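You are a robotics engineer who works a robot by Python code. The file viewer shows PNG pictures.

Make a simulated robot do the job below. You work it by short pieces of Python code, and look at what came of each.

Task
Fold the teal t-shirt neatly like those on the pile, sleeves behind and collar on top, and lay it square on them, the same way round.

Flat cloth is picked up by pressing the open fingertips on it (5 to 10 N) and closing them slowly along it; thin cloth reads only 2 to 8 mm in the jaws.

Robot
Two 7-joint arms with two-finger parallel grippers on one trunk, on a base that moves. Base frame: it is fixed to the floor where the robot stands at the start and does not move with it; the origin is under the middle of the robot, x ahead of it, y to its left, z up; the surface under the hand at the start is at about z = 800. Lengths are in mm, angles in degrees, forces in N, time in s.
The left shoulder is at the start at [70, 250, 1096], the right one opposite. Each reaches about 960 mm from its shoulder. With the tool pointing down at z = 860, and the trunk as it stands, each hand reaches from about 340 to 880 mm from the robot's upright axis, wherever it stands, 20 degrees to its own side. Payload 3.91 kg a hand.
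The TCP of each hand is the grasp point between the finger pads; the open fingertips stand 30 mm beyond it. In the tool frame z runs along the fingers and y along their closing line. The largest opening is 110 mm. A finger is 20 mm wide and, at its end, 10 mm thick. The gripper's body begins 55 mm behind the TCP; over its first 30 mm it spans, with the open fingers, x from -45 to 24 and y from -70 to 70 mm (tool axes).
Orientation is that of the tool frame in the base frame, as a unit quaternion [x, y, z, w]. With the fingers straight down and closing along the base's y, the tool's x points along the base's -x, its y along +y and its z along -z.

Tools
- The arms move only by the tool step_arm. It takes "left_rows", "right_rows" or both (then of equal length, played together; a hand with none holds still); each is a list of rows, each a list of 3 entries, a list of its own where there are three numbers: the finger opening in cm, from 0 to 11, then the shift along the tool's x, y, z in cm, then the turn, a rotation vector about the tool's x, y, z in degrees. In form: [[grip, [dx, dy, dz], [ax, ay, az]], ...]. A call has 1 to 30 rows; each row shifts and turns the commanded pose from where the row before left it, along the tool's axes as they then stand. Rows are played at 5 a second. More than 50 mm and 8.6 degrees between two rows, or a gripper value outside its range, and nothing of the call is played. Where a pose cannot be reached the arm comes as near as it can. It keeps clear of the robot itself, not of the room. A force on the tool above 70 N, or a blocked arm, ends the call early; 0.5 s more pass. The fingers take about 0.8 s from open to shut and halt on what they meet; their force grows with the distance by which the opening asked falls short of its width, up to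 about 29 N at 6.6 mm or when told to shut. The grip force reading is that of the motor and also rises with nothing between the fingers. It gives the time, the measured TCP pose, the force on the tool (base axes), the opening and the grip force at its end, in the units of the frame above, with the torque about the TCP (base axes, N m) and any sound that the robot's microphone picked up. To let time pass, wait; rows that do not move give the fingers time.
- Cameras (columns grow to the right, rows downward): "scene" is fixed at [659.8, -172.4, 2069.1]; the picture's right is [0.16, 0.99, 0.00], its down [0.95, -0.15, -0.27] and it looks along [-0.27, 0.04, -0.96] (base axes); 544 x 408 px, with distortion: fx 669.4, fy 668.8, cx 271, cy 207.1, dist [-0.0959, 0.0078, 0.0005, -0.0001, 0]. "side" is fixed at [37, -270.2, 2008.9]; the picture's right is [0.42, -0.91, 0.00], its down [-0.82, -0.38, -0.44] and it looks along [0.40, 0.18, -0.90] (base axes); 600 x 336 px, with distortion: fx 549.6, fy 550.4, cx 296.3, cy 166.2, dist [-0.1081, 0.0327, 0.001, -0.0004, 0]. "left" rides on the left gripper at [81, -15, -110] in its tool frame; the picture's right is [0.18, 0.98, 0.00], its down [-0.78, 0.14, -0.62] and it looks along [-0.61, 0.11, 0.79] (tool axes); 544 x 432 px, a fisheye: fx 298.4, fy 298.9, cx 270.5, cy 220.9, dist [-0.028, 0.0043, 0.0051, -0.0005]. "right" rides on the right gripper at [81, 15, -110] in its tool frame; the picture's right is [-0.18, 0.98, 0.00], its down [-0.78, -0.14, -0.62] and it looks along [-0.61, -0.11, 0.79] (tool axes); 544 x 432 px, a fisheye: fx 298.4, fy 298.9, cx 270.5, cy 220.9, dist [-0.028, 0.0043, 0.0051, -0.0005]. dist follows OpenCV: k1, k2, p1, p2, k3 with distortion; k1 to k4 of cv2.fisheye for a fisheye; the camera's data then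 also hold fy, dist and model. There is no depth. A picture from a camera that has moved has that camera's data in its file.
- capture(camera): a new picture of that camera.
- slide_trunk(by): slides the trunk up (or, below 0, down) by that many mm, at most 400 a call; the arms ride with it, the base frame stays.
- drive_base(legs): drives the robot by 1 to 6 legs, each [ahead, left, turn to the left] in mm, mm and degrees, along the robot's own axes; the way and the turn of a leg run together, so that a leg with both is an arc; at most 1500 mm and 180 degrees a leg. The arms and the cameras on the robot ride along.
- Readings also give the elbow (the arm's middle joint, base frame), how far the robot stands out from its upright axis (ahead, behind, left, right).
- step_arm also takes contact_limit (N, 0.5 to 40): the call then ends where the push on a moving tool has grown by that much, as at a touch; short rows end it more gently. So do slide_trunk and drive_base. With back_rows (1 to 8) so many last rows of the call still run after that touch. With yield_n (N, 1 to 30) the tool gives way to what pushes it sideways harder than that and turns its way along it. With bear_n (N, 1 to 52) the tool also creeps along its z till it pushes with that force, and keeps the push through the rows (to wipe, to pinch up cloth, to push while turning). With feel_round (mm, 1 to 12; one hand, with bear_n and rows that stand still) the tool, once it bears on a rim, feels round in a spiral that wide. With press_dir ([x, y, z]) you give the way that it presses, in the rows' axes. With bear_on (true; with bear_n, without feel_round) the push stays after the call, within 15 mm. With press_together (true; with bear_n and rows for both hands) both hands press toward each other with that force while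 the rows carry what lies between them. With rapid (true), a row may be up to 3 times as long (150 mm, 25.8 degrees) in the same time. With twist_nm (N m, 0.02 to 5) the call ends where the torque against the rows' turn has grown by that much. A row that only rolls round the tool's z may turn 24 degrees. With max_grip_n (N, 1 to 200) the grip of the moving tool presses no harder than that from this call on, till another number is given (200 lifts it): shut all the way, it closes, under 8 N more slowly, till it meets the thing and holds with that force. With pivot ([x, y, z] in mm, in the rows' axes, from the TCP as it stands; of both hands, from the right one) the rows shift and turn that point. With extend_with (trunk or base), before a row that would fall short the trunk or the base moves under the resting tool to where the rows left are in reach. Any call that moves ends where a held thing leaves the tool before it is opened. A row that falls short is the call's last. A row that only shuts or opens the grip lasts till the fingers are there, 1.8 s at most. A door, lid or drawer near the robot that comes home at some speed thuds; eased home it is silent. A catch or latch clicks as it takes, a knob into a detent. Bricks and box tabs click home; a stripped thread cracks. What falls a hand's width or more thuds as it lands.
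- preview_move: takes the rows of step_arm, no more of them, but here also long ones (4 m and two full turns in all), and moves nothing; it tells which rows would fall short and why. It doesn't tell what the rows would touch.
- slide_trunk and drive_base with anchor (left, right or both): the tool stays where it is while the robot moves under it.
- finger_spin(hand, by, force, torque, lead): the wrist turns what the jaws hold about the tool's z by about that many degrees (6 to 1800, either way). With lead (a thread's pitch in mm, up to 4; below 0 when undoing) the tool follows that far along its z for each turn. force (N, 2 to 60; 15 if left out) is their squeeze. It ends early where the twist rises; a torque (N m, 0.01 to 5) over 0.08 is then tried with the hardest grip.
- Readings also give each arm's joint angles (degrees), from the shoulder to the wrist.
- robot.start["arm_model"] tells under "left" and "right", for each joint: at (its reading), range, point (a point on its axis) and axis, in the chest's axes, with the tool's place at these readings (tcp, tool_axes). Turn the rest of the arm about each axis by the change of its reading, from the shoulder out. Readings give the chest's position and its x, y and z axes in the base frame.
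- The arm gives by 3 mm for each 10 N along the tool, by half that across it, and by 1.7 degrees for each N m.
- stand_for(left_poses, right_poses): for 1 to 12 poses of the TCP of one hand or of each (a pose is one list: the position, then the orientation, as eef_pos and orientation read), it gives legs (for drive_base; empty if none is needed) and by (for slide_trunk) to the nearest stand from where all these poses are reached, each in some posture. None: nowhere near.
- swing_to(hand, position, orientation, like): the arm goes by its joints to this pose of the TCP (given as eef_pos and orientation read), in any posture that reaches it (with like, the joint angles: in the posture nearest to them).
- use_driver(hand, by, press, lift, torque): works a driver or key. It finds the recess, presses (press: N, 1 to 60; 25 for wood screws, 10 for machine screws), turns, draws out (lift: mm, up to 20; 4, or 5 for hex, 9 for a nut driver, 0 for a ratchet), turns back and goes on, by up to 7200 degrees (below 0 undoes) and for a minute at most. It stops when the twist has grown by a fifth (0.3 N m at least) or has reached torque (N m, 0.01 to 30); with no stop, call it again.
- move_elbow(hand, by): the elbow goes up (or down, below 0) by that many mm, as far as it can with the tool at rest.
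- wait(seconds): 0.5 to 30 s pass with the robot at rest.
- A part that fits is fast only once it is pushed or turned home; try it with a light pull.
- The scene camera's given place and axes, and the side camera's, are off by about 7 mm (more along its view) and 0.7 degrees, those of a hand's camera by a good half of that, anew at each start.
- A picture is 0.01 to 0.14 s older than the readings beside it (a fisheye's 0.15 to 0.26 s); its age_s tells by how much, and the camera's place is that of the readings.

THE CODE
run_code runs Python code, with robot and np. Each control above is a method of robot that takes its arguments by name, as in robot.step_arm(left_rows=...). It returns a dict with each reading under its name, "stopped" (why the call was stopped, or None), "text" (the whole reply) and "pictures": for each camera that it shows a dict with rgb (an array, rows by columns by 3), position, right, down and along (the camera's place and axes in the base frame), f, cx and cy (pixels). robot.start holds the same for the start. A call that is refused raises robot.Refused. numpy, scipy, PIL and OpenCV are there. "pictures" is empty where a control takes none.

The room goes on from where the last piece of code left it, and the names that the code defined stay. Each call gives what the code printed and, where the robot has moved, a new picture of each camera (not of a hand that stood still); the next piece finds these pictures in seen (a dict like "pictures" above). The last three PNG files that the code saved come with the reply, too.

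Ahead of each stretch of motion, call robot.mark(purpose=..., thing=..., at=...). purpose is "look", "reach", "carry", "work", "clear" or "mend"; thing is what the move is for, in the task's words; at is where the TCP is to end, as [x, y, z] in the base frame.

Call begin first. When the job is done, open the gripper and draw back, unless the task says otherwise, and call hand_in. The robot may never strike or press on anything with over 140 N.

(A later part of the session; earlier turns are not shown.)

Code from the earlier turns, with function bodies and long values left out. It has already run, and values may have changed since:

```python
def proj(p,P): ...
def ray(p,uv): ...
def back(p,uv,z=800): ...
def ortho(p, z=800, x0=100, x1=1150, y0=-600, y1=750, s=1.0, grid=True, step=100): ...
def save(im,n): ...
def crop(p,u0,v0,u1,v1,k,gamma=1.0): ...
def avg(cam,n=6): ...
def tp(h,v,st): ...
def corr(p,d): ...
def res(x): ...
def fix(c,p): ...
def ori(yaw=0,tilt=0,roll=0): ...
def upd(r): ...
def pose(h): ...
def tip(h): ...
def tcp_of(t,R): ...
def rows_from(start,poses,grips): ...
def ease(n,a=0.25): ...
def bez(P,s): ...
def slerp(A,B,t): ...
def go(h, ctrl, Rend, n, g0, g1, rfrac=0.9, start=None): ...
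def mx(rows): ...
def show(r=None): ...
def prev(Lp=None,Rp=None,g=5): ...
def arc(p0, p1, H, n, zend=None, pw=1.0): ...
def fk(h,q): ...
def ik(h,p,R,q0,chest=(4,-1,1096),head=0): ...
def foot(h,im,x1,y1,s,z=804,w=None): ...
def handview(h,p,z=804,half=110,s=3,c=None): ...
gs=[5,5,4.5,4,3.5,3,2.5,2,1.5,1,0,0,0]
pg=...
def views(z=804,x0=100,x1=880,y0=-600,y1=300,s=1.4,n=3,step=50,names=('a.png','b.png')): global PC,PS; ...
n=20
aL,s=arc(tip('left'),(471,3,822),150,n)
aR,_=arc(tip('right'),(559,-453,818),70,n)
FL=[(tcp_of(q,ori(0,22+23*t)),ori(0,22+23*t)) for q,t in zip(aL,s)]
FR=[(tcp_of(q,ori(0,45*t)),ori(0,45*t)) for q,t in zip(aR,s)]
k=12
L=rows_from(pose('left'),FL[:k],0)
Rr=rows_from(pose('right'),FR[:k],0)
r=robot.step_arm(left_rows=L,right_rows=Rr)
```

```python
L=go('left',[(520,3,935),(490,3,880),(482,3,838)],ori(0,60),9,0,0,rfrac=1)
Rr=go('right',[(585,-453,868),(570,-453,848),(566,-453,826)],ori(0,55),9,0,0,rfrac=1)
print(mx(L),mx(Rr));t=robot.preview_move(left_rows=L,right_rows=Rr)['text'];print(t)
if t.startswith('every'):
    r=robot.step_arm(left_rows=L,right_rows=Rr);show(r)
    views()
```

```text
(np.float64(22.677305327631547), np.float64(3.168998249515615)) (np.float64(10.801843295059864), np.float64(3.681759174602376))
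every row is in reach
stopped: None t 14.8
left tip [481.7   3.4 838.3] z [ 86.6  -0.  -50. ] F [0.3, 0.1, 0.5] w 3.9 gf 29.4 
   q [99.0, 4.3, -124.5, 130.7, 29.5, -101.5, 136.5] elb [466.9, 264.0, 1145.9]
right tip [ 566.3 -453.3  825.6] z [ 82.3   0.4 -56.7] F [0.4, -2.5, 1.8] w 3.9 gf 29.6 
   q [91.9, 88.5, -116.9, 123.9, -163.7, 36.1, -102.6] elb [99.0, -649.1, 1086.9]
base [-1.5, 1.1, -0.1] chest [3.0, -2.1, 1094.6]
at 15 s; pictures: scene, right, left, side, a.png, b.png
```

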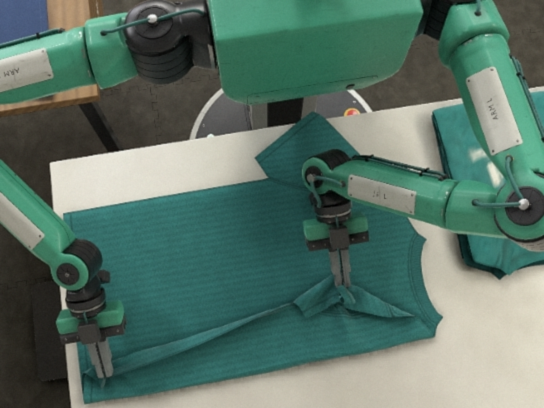

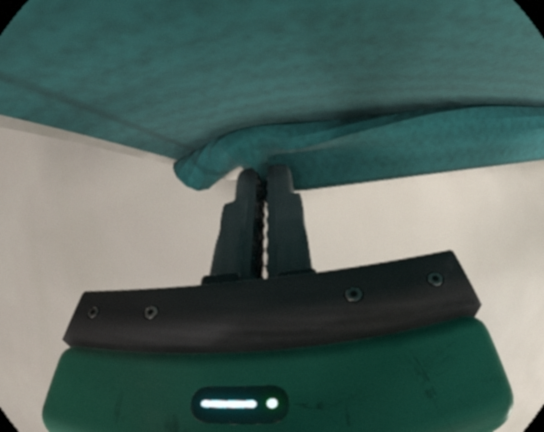

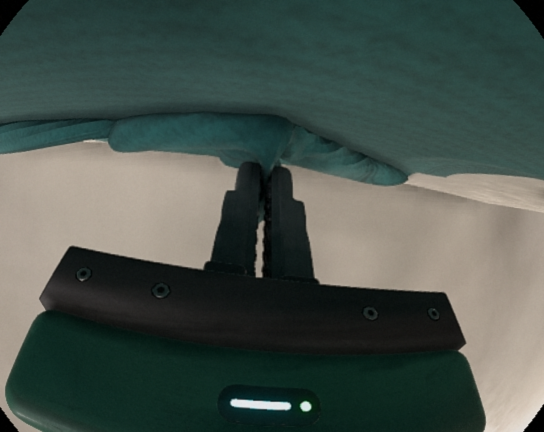

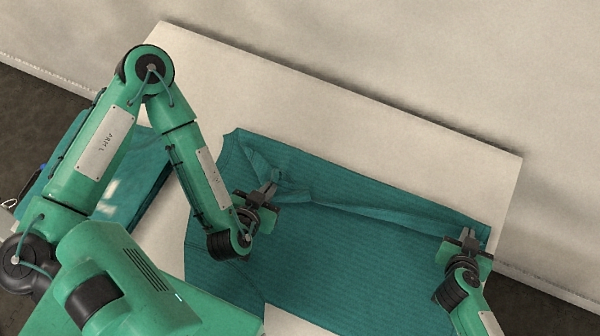

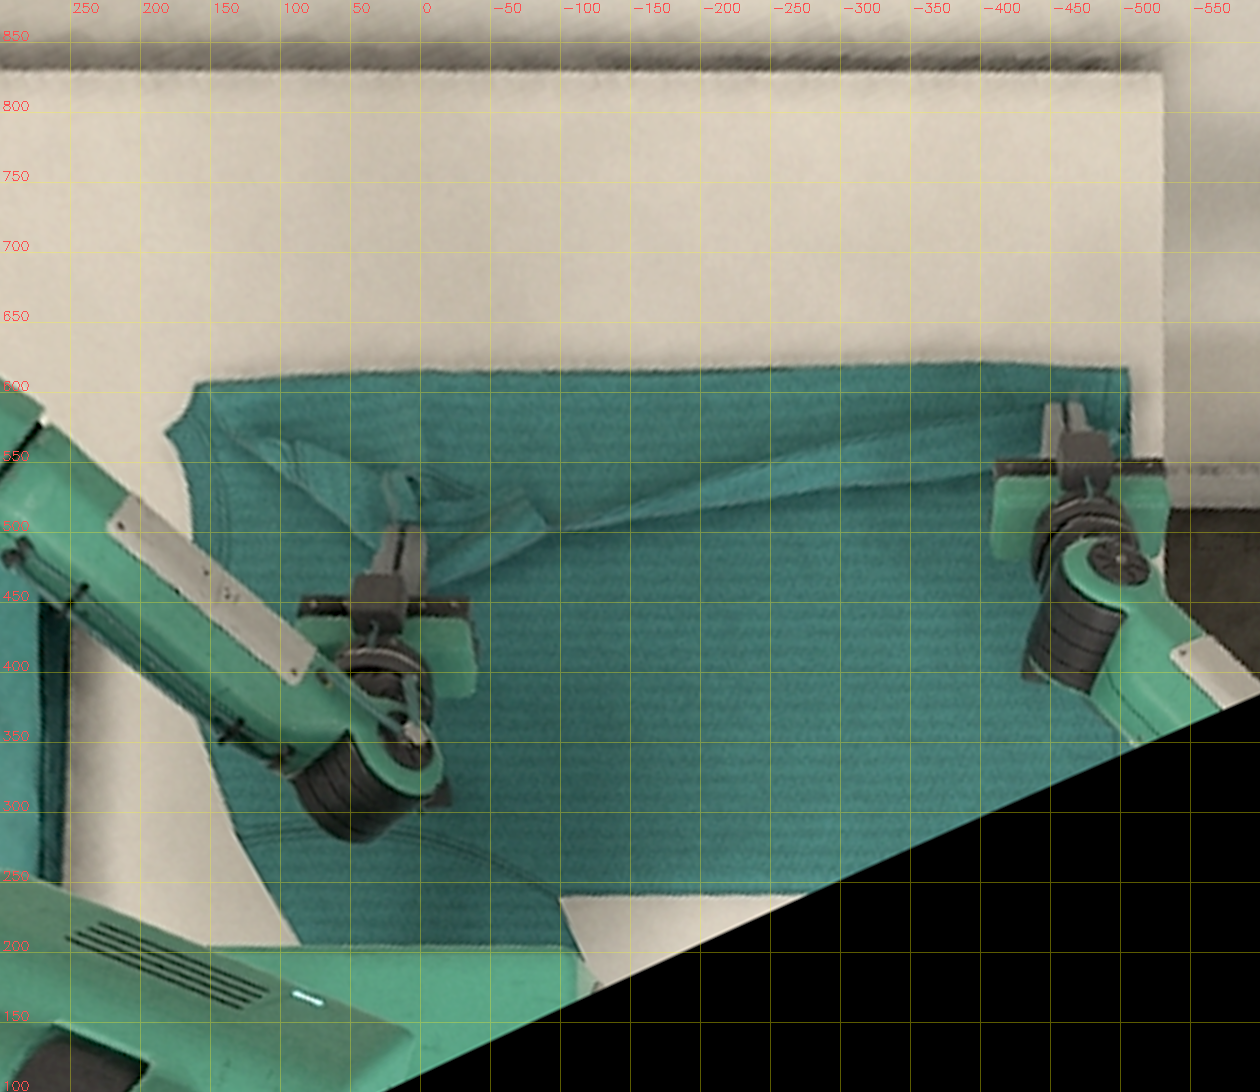

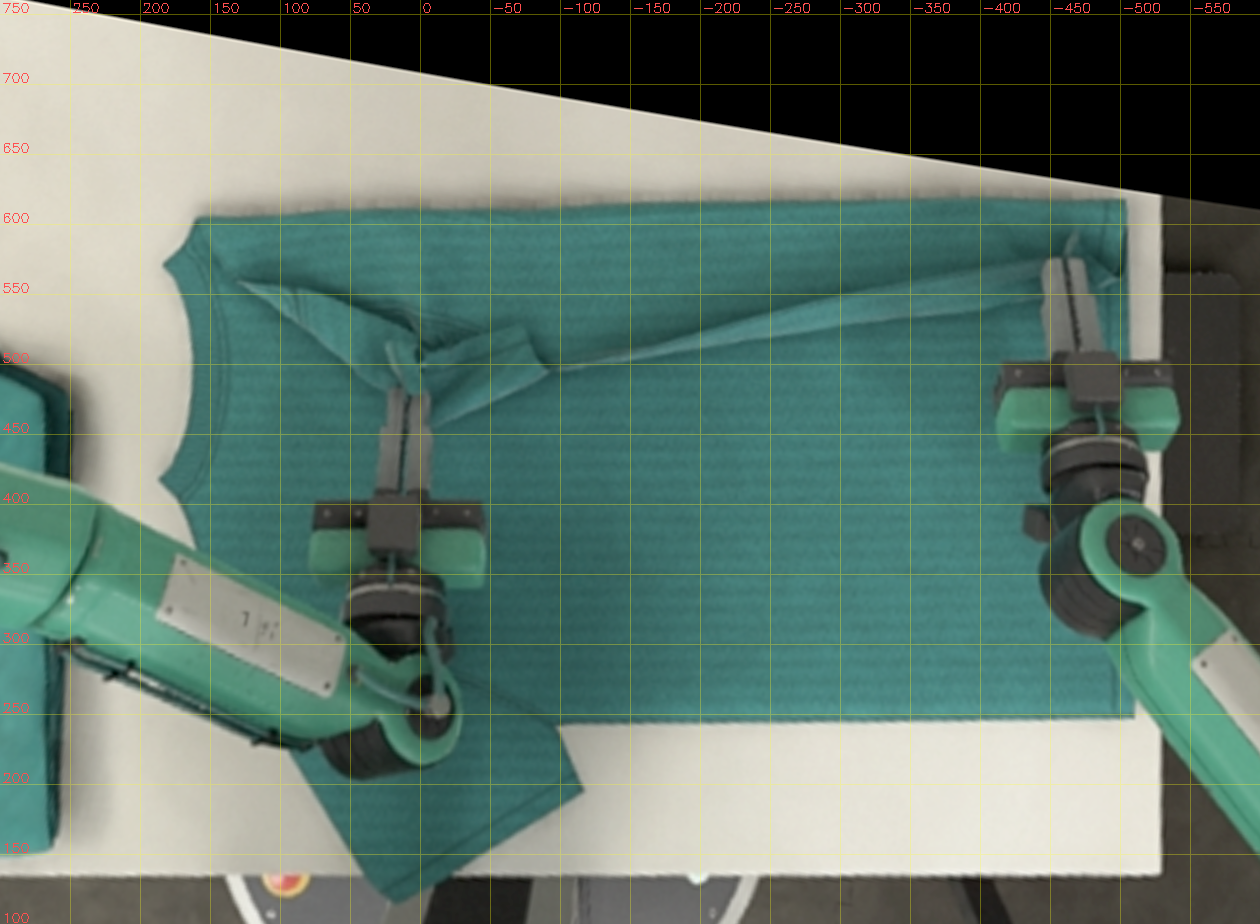

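```python
show()
PC=fix('scene',avg('scene',6));PS=fix('side',avg('side',6))
save(crop(PC,250,240,460,390,6,0.7),'a.png')
save(crop(PC,50,300,260,408,6,0.7),'b.png')
save(crop(PS,200,115,500,275,4,0.7),'c.png')
```

```text
left tip [481.7   3.4 838.3] z [ 86.6  -0.  -50. ] F [0.3, 0.1, 0.5] w 3.9 gf 29.4 
   q [99.0, 4.3, -124.5, 130.7, 29.5, -101.5, 136.5] elb [466.9, 264.0, 1145.9]
right tip [ 566.3 -453.3  825.6] z [ 82.3   0.4 -56.7] F [0.4, -2.5, 1.8] w 3.9 gf 29.6 
   q [91.9, 88.5, -116.9, 123.9, -163.7, 36.1, -102.6] elb [99.0, -649.1, 1086.9]
base [-1.5, 1.1, -0.1] chest [3.0, -2.1, 1094.6]
at 15 s; pictures: a.png, b.png, c.png
```

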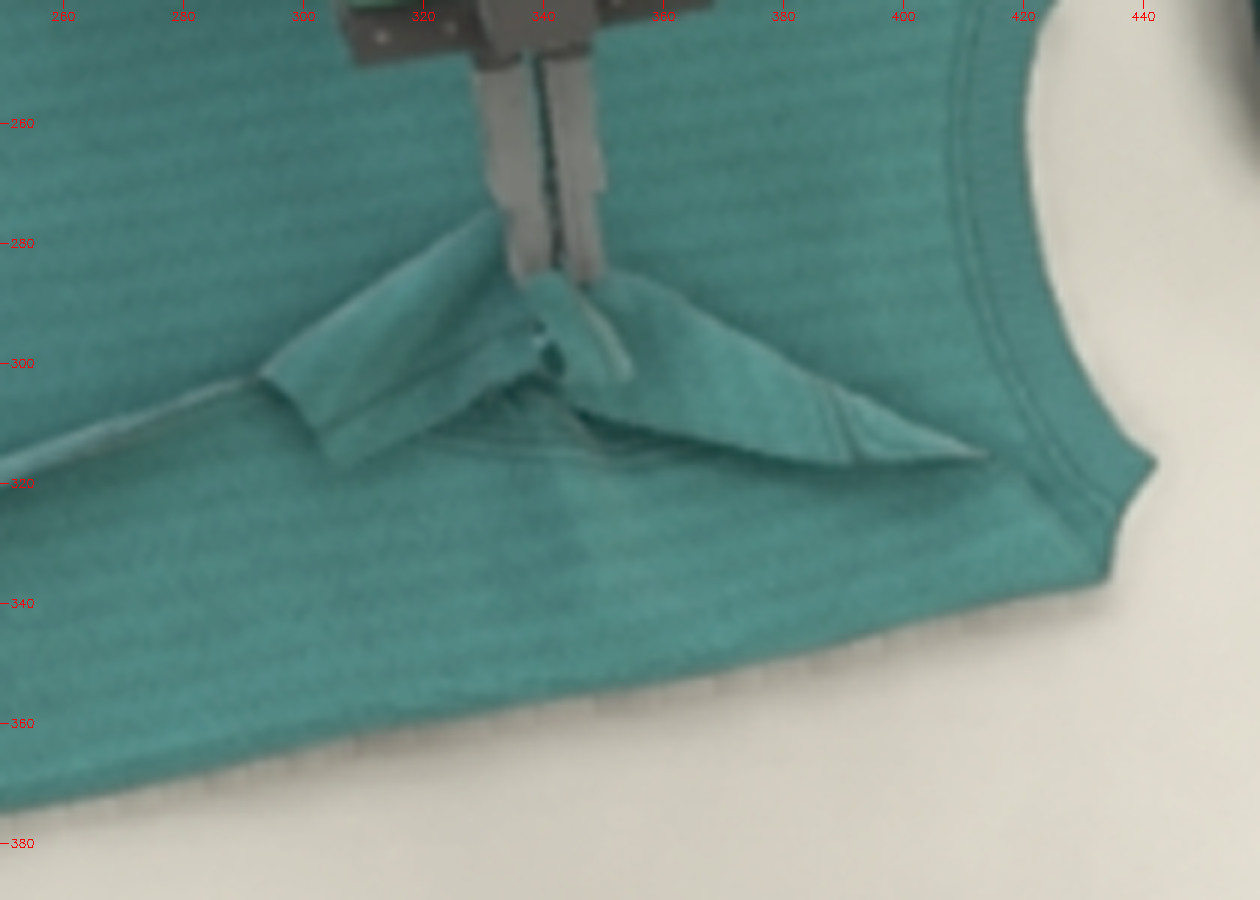

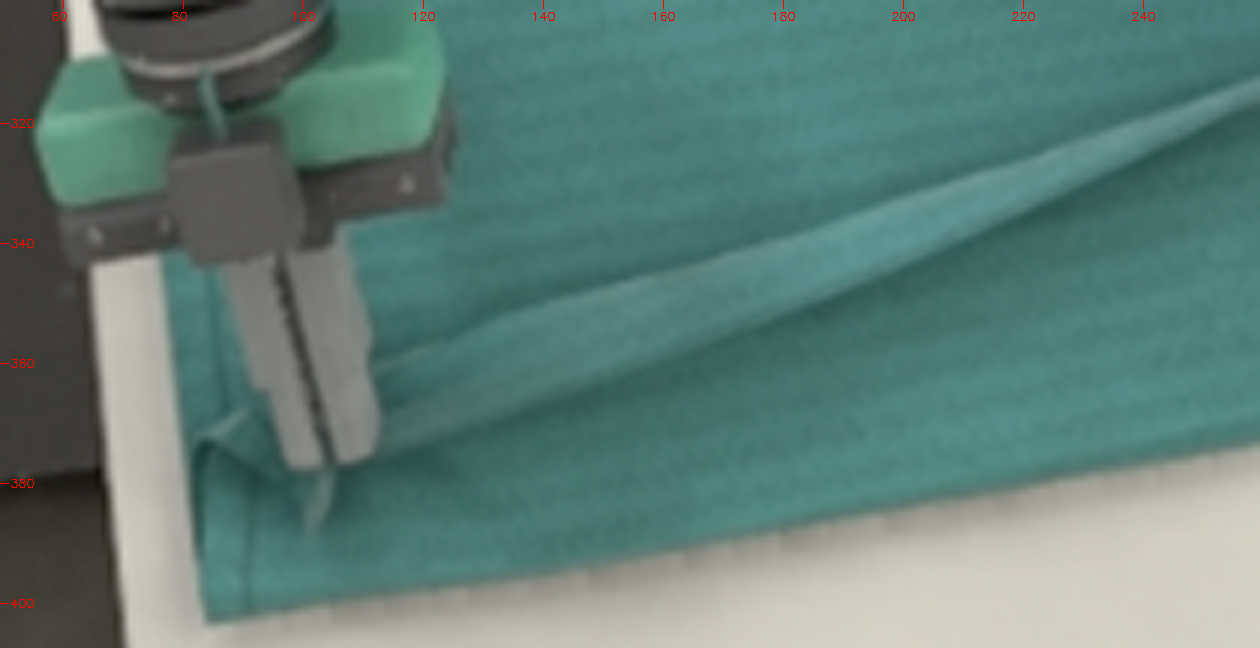

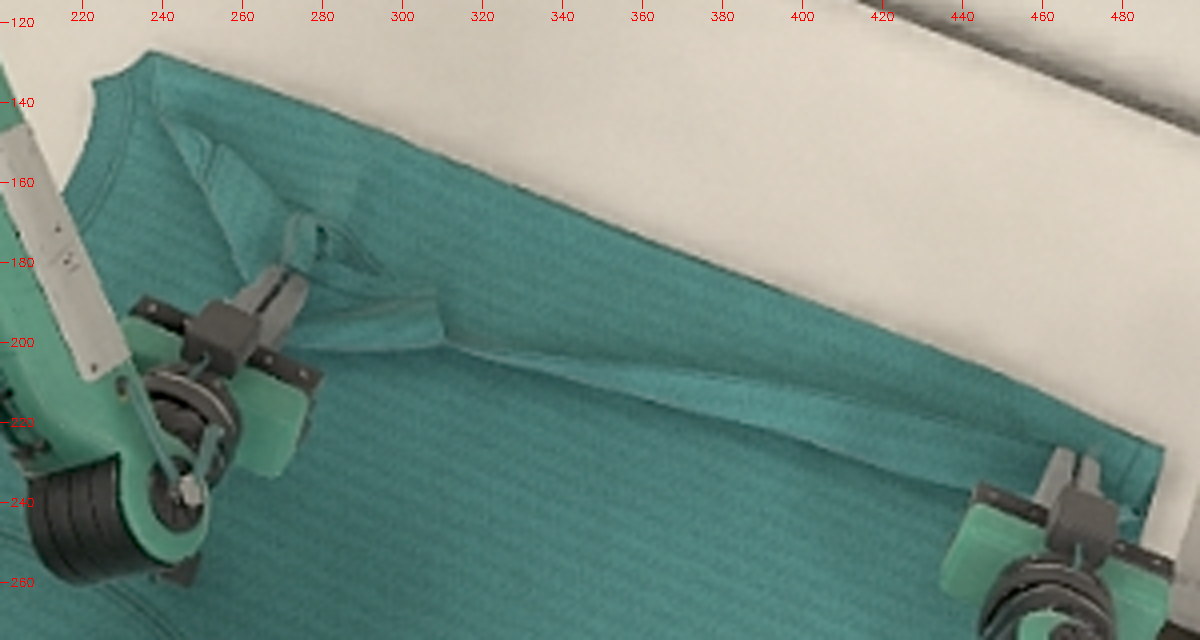

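```python
robot.mark(purpose='mend',thing='roll the far fold of the teal t-shirt out to the width of the pile',at=[585,5,945])
L=go('left',[(510,4,900),(560,6,945),(612,6,930)],ori(0,62),9,0,0,rfrac=1)
Rr=go('right',[(580,-453,850),(600,-453,872),(625,-453,862)],ori(0,60),9,0,0,rfrac=1)
print(mx(L),mx(Rr));t=robot.preview_move(left_rows=L,right_rows=Rr)['text'];print(t)
if t.startswith('every'):
    r=robot.step_arm(left_rows=L,right_rows=Rr);show(r)
    views(x0=350,x1=760)
```

```text
(np.float64(22.500350206114263), np.float64(0.26325939397902354)) (np.float64(9.677803164648722), np.float64(0.5971228420928666))
every row is in reach
stopped: None t 17.3
left tip [612.3   6.1 929.6] z [ 88.5   0.3 -46.5] F [0.0, -0.1, 0.3] w 3.9 gf 28.9 
   q [109.4, 13.8, -119.2, 119.1, 34.2, -83.6, 120.5] elb [444.1, 328.1, 1216.1]
right tip [ 625.1 -453.1  861.6] z [ 86.5  -0.1 -50.2] F [0.3, -2.6, 1.3] w 3.9 gf 28.9 
   q [93.7, 82.9, -113.8, 118.1, -162.5, 35.4, -101.6] elb [138.0, -645.0, 1092.0]
base [-1.5, 1.1, -0.1] chest [3.3, -1.9, 1095.0]
at 17 s; pictures: scene, right, left, side, a.png, b.png
```

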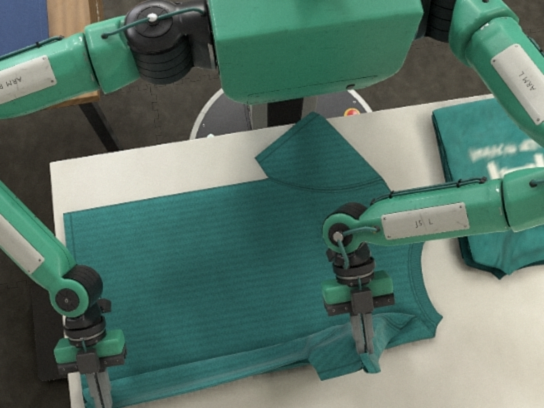

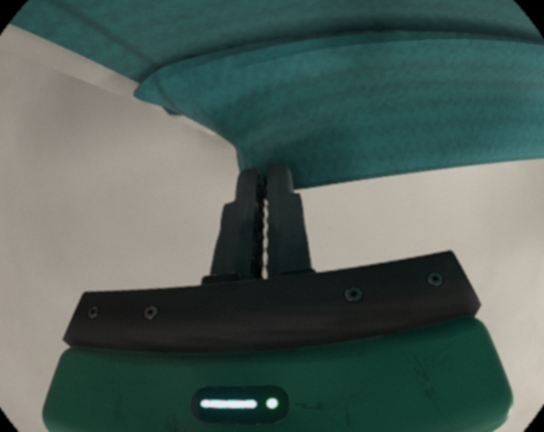

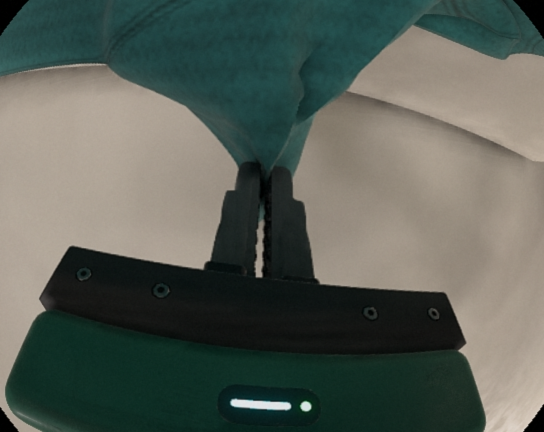

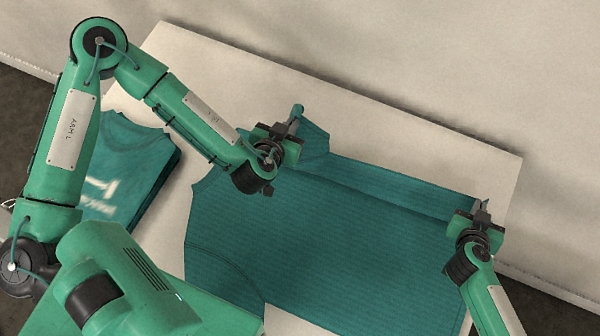

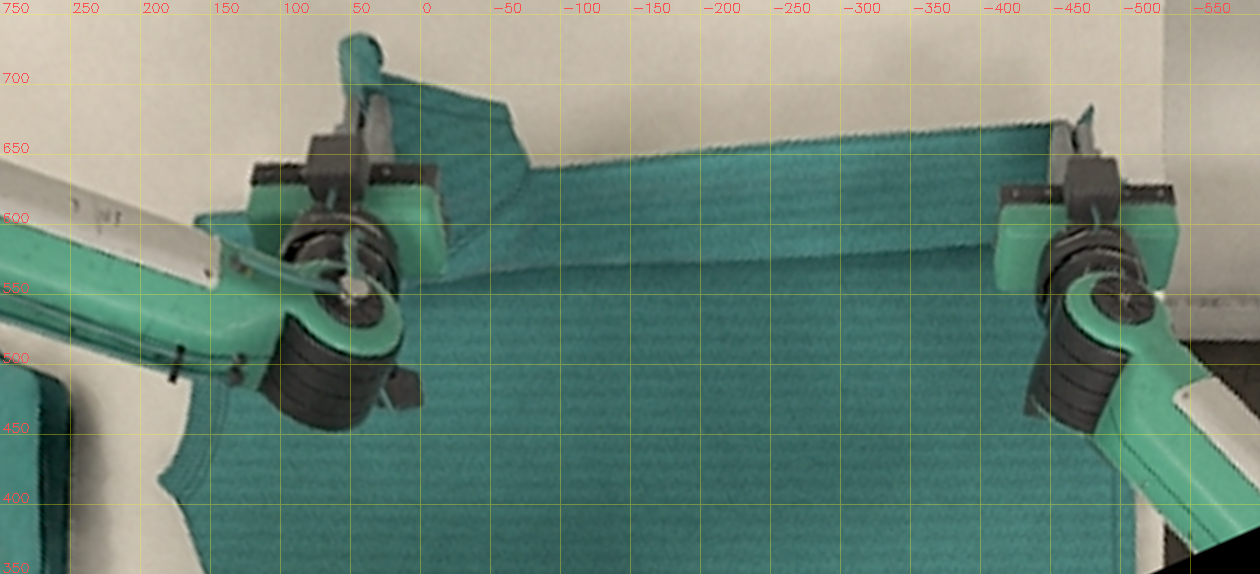

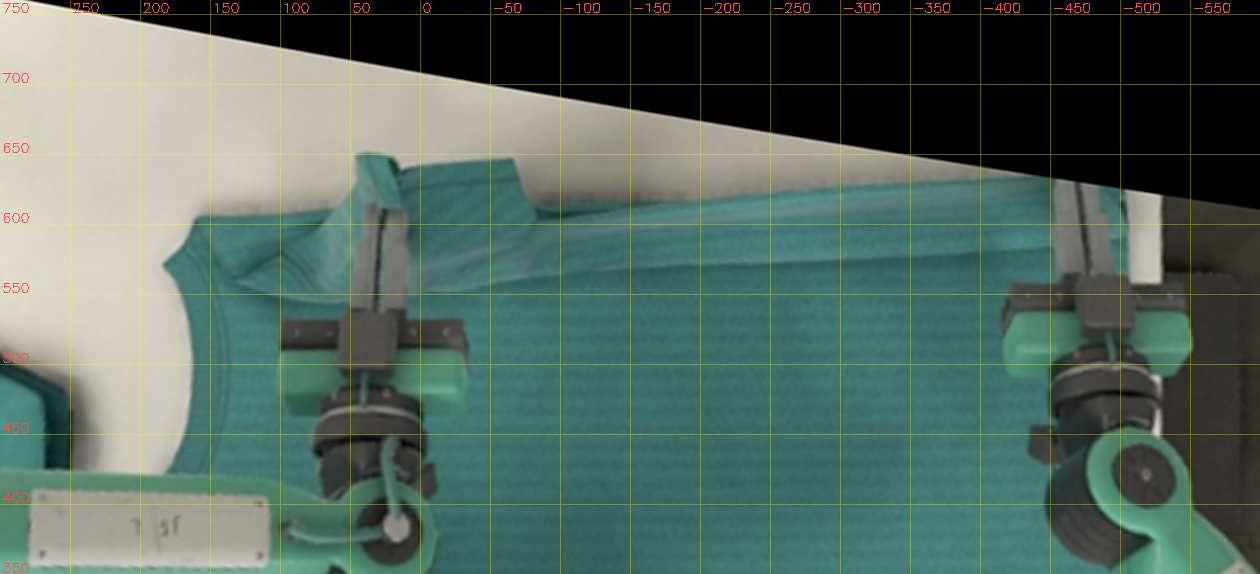

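```python
robot.mark(purpose='mend',thing='open the far fold of the teal t-shirt to lay it wider',at=[690,5,935])
L=go('left',[(650,6,950),(690,5,940),(720,4,912)],ori(0,62),7,0,0,rfrac=1)
Rr=go('right',[(650,-453,872),(675,-453,865),(692,-453,845)],ori(0,60),7,0,0,rfrac=1)
print(mx(L),mx(Rr));t=robot.preview_move(left_rows=L,right_rows=Rr)['text'];print(t)
if t.startswith('every'):
    r=robot.step_arm(left_rows=L,right_rows=Rr);show(r)
    views(x0=350,x1=860)
```

```text
(np.float64(19.50967532430579), np.float64(0.051330639528243)) (np.float64(12.325731954470625), np.float64(0.0321530523563353))
every row is in reach
stopped: None t 19.3
left tip [719.8   3.6 911.7] z [ 88.2   0.  -47.2] F [0.0, 0.1, 0.3] w 3.9 gf 29.3 
   q [106.1, 13.0, -121.1, 101.3, 33.0, -69.4, 113.1] elb [451.0, 323.1, 1193.9]
right tip [ 691.8 -453.2  845. ] z [ 86.8  -0.2 -49.6] F [0.3, -2.8, 1.7] w 3.9 gf 29.1 
   q [91.1, 73.7, -112.6, 106.8, -163.2, 32.1, -98.2] elb [199.9, -628.9, 1090.1]
base [-1.5, 1.1, -0.1] chest [4.0, -1.8, 1095.0]
at 20 s; pictures: scene, right, left, side, a.png, b.png
```

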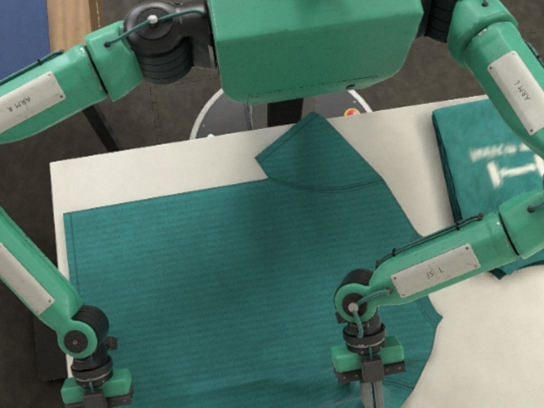

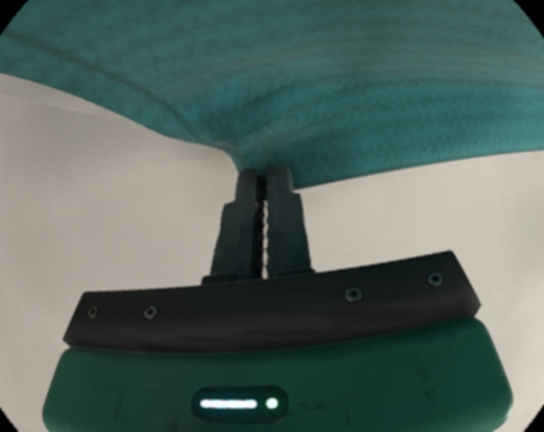

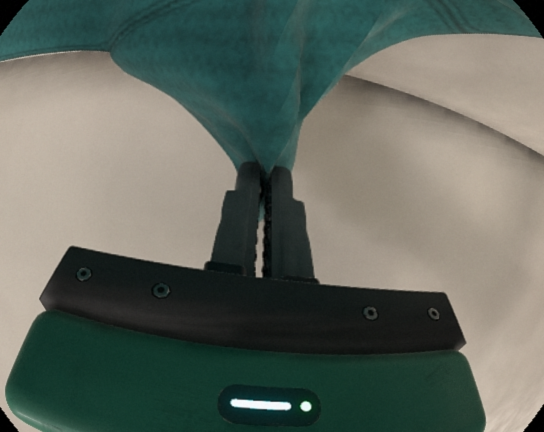

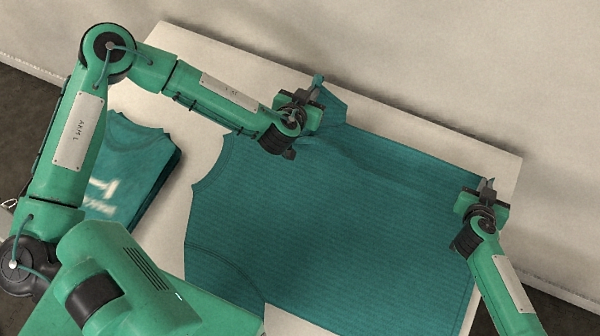

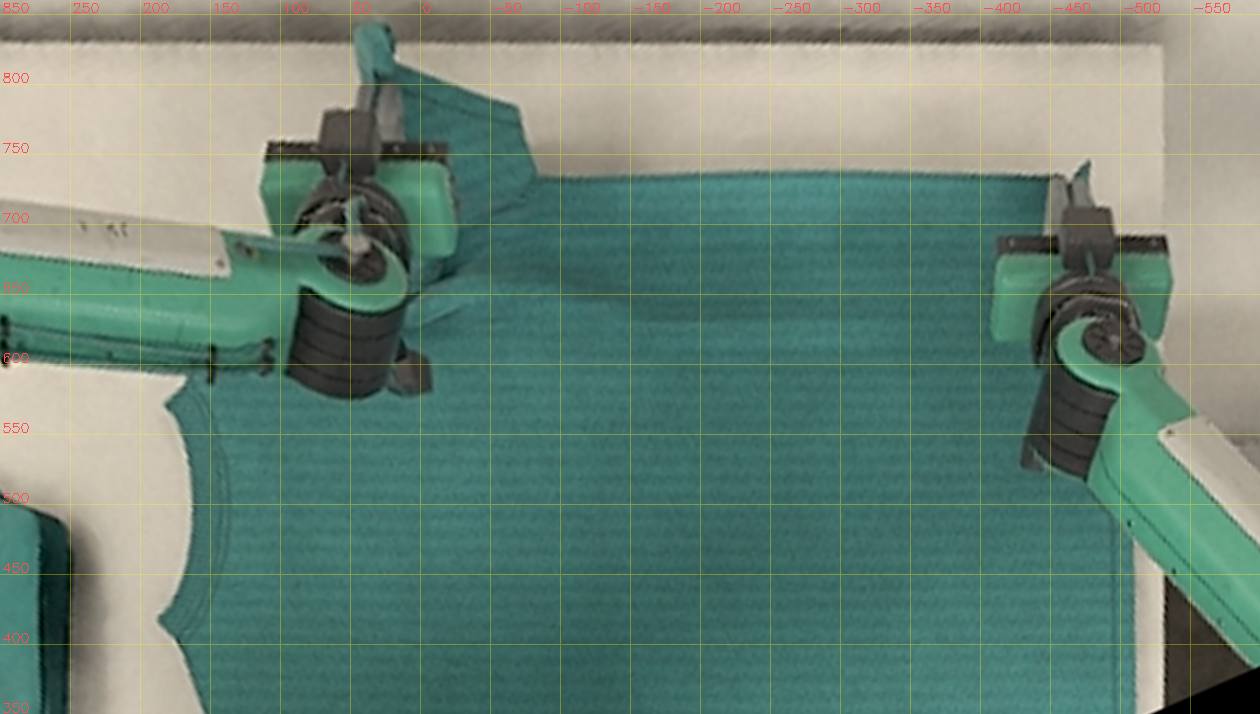

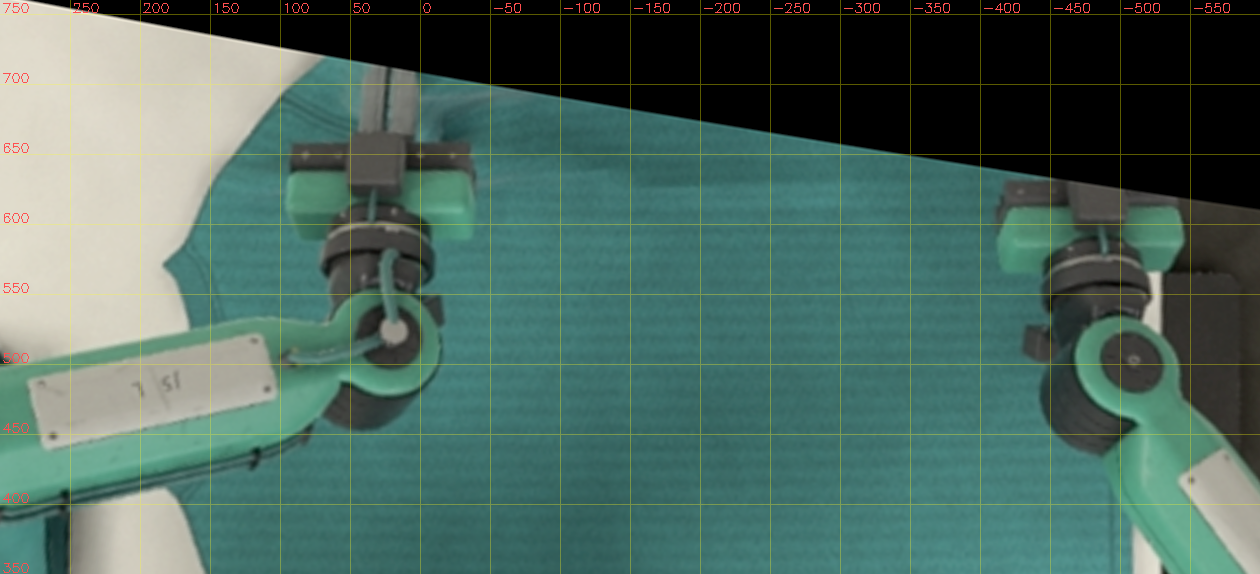

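```python
robot.mark(purpose='work',thing='fold the far side and sleeve of the teal t-shirt over its back',at=[498,4,854])
L=go('left',[(650,4,918),(560,4,900),(526,4,840)],ori(0,62),12,0,0,rfrac=1)
Rr=go('right',[(655,-453,856),(610,-453,856),(590,-453,830)],ori(0,58),12,0,0,rfrac=1)
print(mx(L),mx(Rr));t=robot.preview_move(left_rows=L,right_rows=Rr)['text'];print(t)
if t.startswith('every'):
    r=robot.step_arm(left_rows=L,right_rows=Rr);show(r)
    views(x0=350,x1=760)
```

```text
(np.float64(21.32821831638639), np.float64(0.014835012215280864)) (np.float64(10.63833904142848), np.float64(0.22192394975716984))
every row is in reach
stopped: None t 23.2
left tip [526.    3.9 839.8] z [ 88.2   0.1 -47.2] F [0.3, 0.2, 0.7] w 3.9 gf 29.0 
   q [99.5, 7.1, -125.0, 126.0, 26.4, -96.7, 132.7] elb [465.0, 283.0, 1149.0]
right tip [ 590.  -453.6  830.6] z [ 84.9  -0.3 -52.8] F [0.4, -2.5, 1.7] w 3.9 gf 29.2 
   q [38.8, 85.7, -61.3, 121.3, -164.4, 36.7, -105.0] elb [107.0, -647.9, 1062.9]
base [-1.5, 1.1, -0.1] chest [3.5, -2.1, 1093.4]
at 25 s; pictures: scene, right, left, side, a.png, b.png
```

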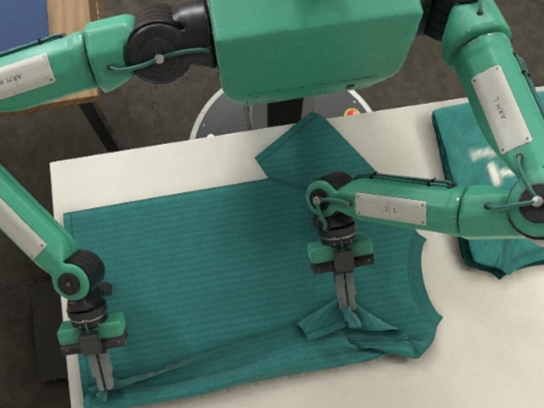

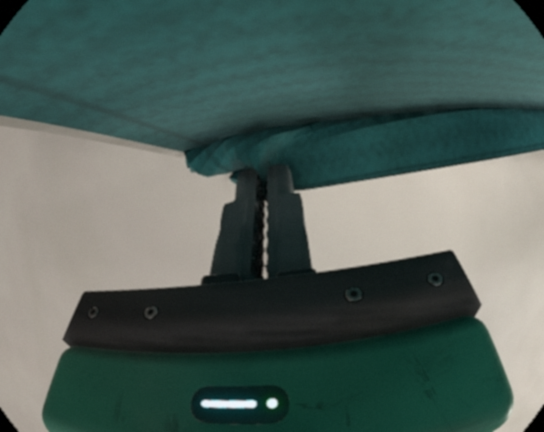

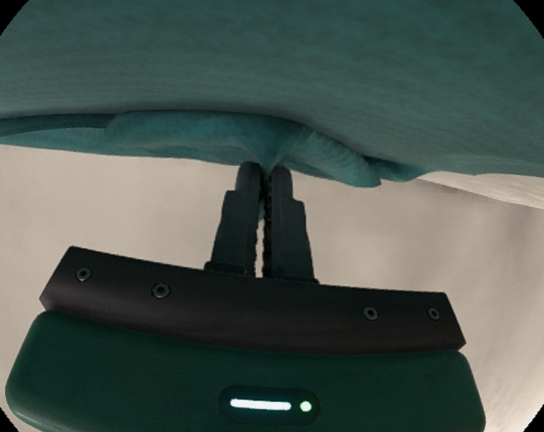

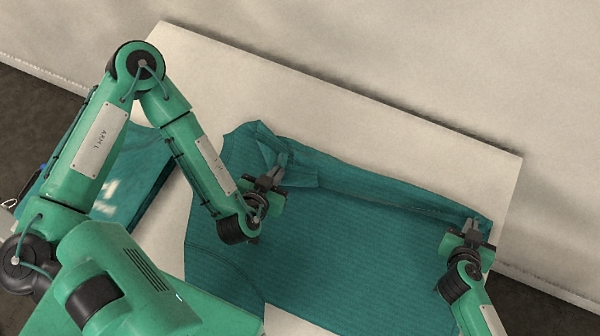

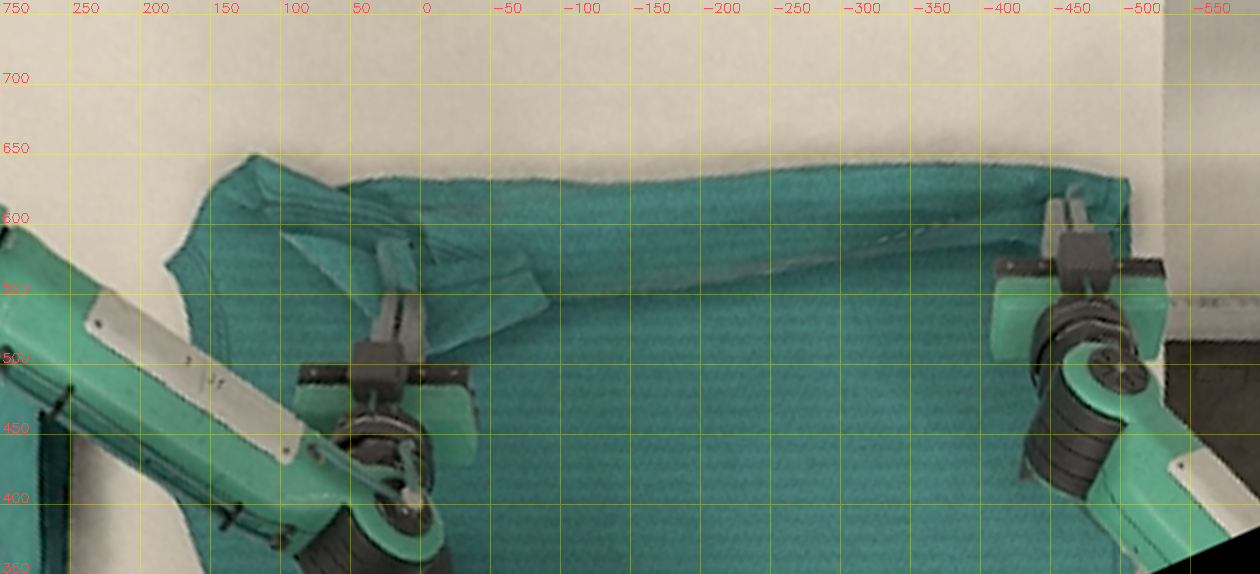

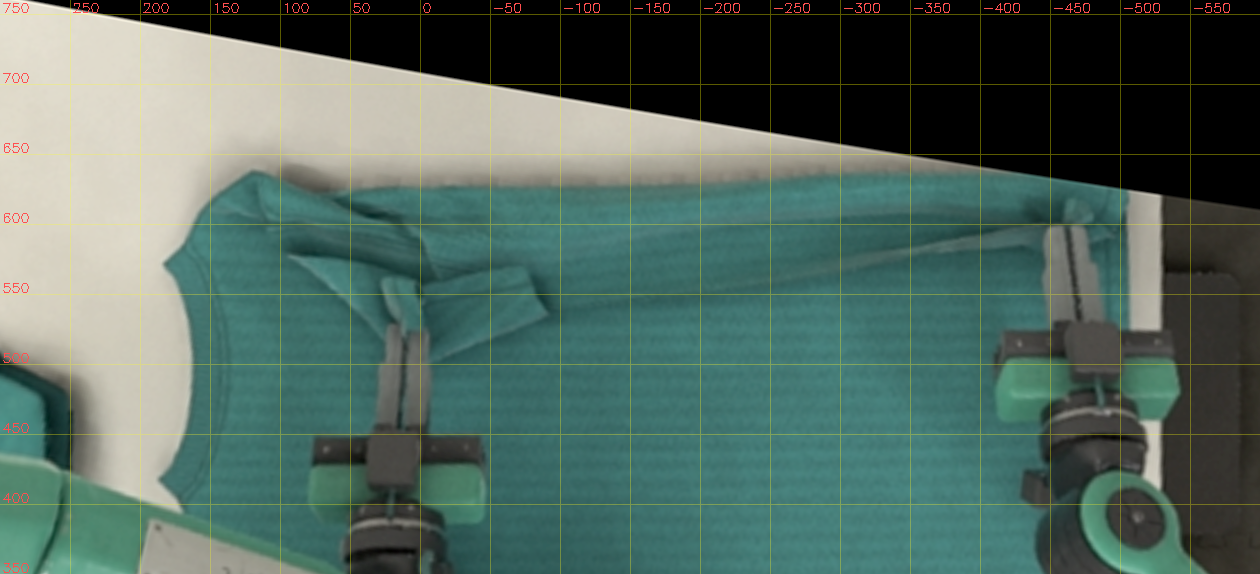

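```python
PC=fix('scene',avg('scene',6));PS=fix('side',avg('side',6))
save(crop(PC,270,270,460,390,7,0.7),'a.png')
save(crop(PC,50,320,290,408,5,0.7),'b.png')
save(crop(PS,200,105,360,215,8,0.7),'c.png')
```

```text
at 25 s; pictures: a.png, b.png, c.png
```

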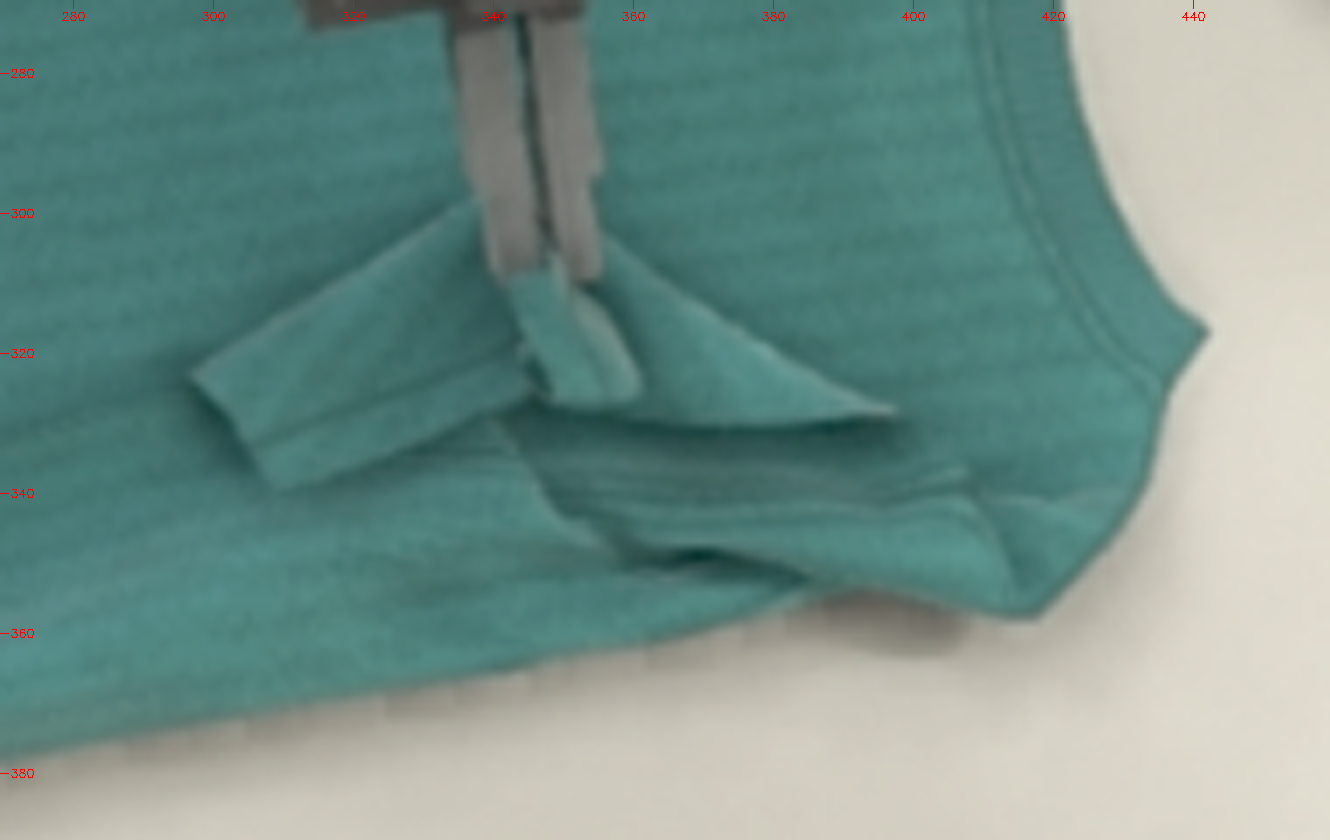

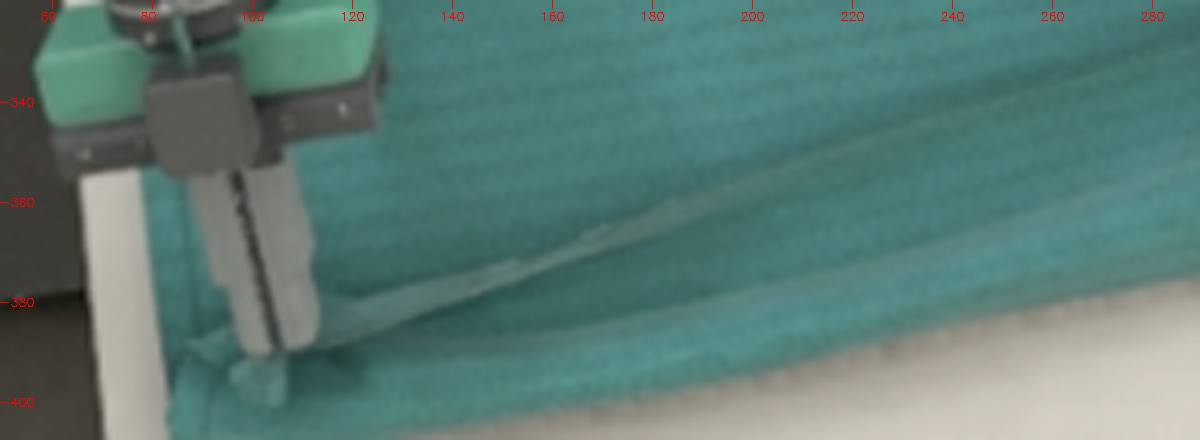

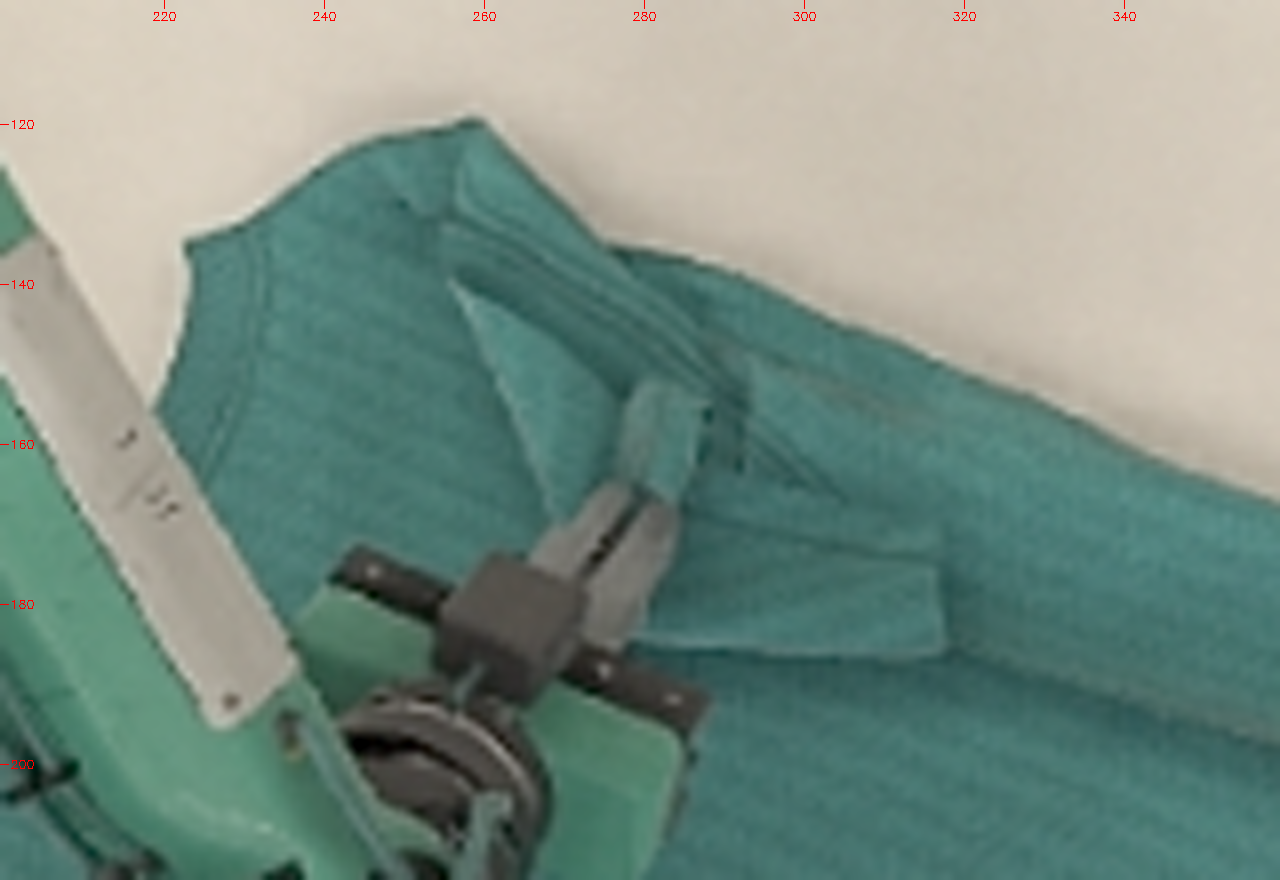

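```python
L=go('left',[(500,12,838)],ori(0,62),5,0,0,rfrac=1)
Rr=go('right',[(574,-450,828)],ori(0,58),5,0,0,rfrac=1)
r=robot.step_arm(left_rows=L,right_rows=Rr);show(r)
views(x0=350,x1=760)
save(crop(PS,200,105,360,215,8,0.7),'c.png')
```

```text
stopped: None t 26.2
left tip [500.6  12.  837.8] z [ 88.5  -0.2 -46.5] F [0.4, -0.1, 0.5] w 3.9 gf 29.2 
   q [98.2, 6.4, -125.9, 129.4, 25.3, -100.9, 135.3] elb [466.9, 279.0, 1142.1]
right tip [ 574.3 -450.   828.2] z [ 84.3   0.  -53.8] F [0.5, -2.6, 1.5] w 3.9 gf 28.8 
   q [4.2, 84.7, -26.5, 123.4, -163.8, 37.7, -108.0] elb [91.0, -646.9, 1051.8]
base [-1.5, 1.1, -0.1] chest [3.4, -2.0, 1096.3]
at 27 s; pictures: scene, right, left, side, a.png, b.png, c.png
```

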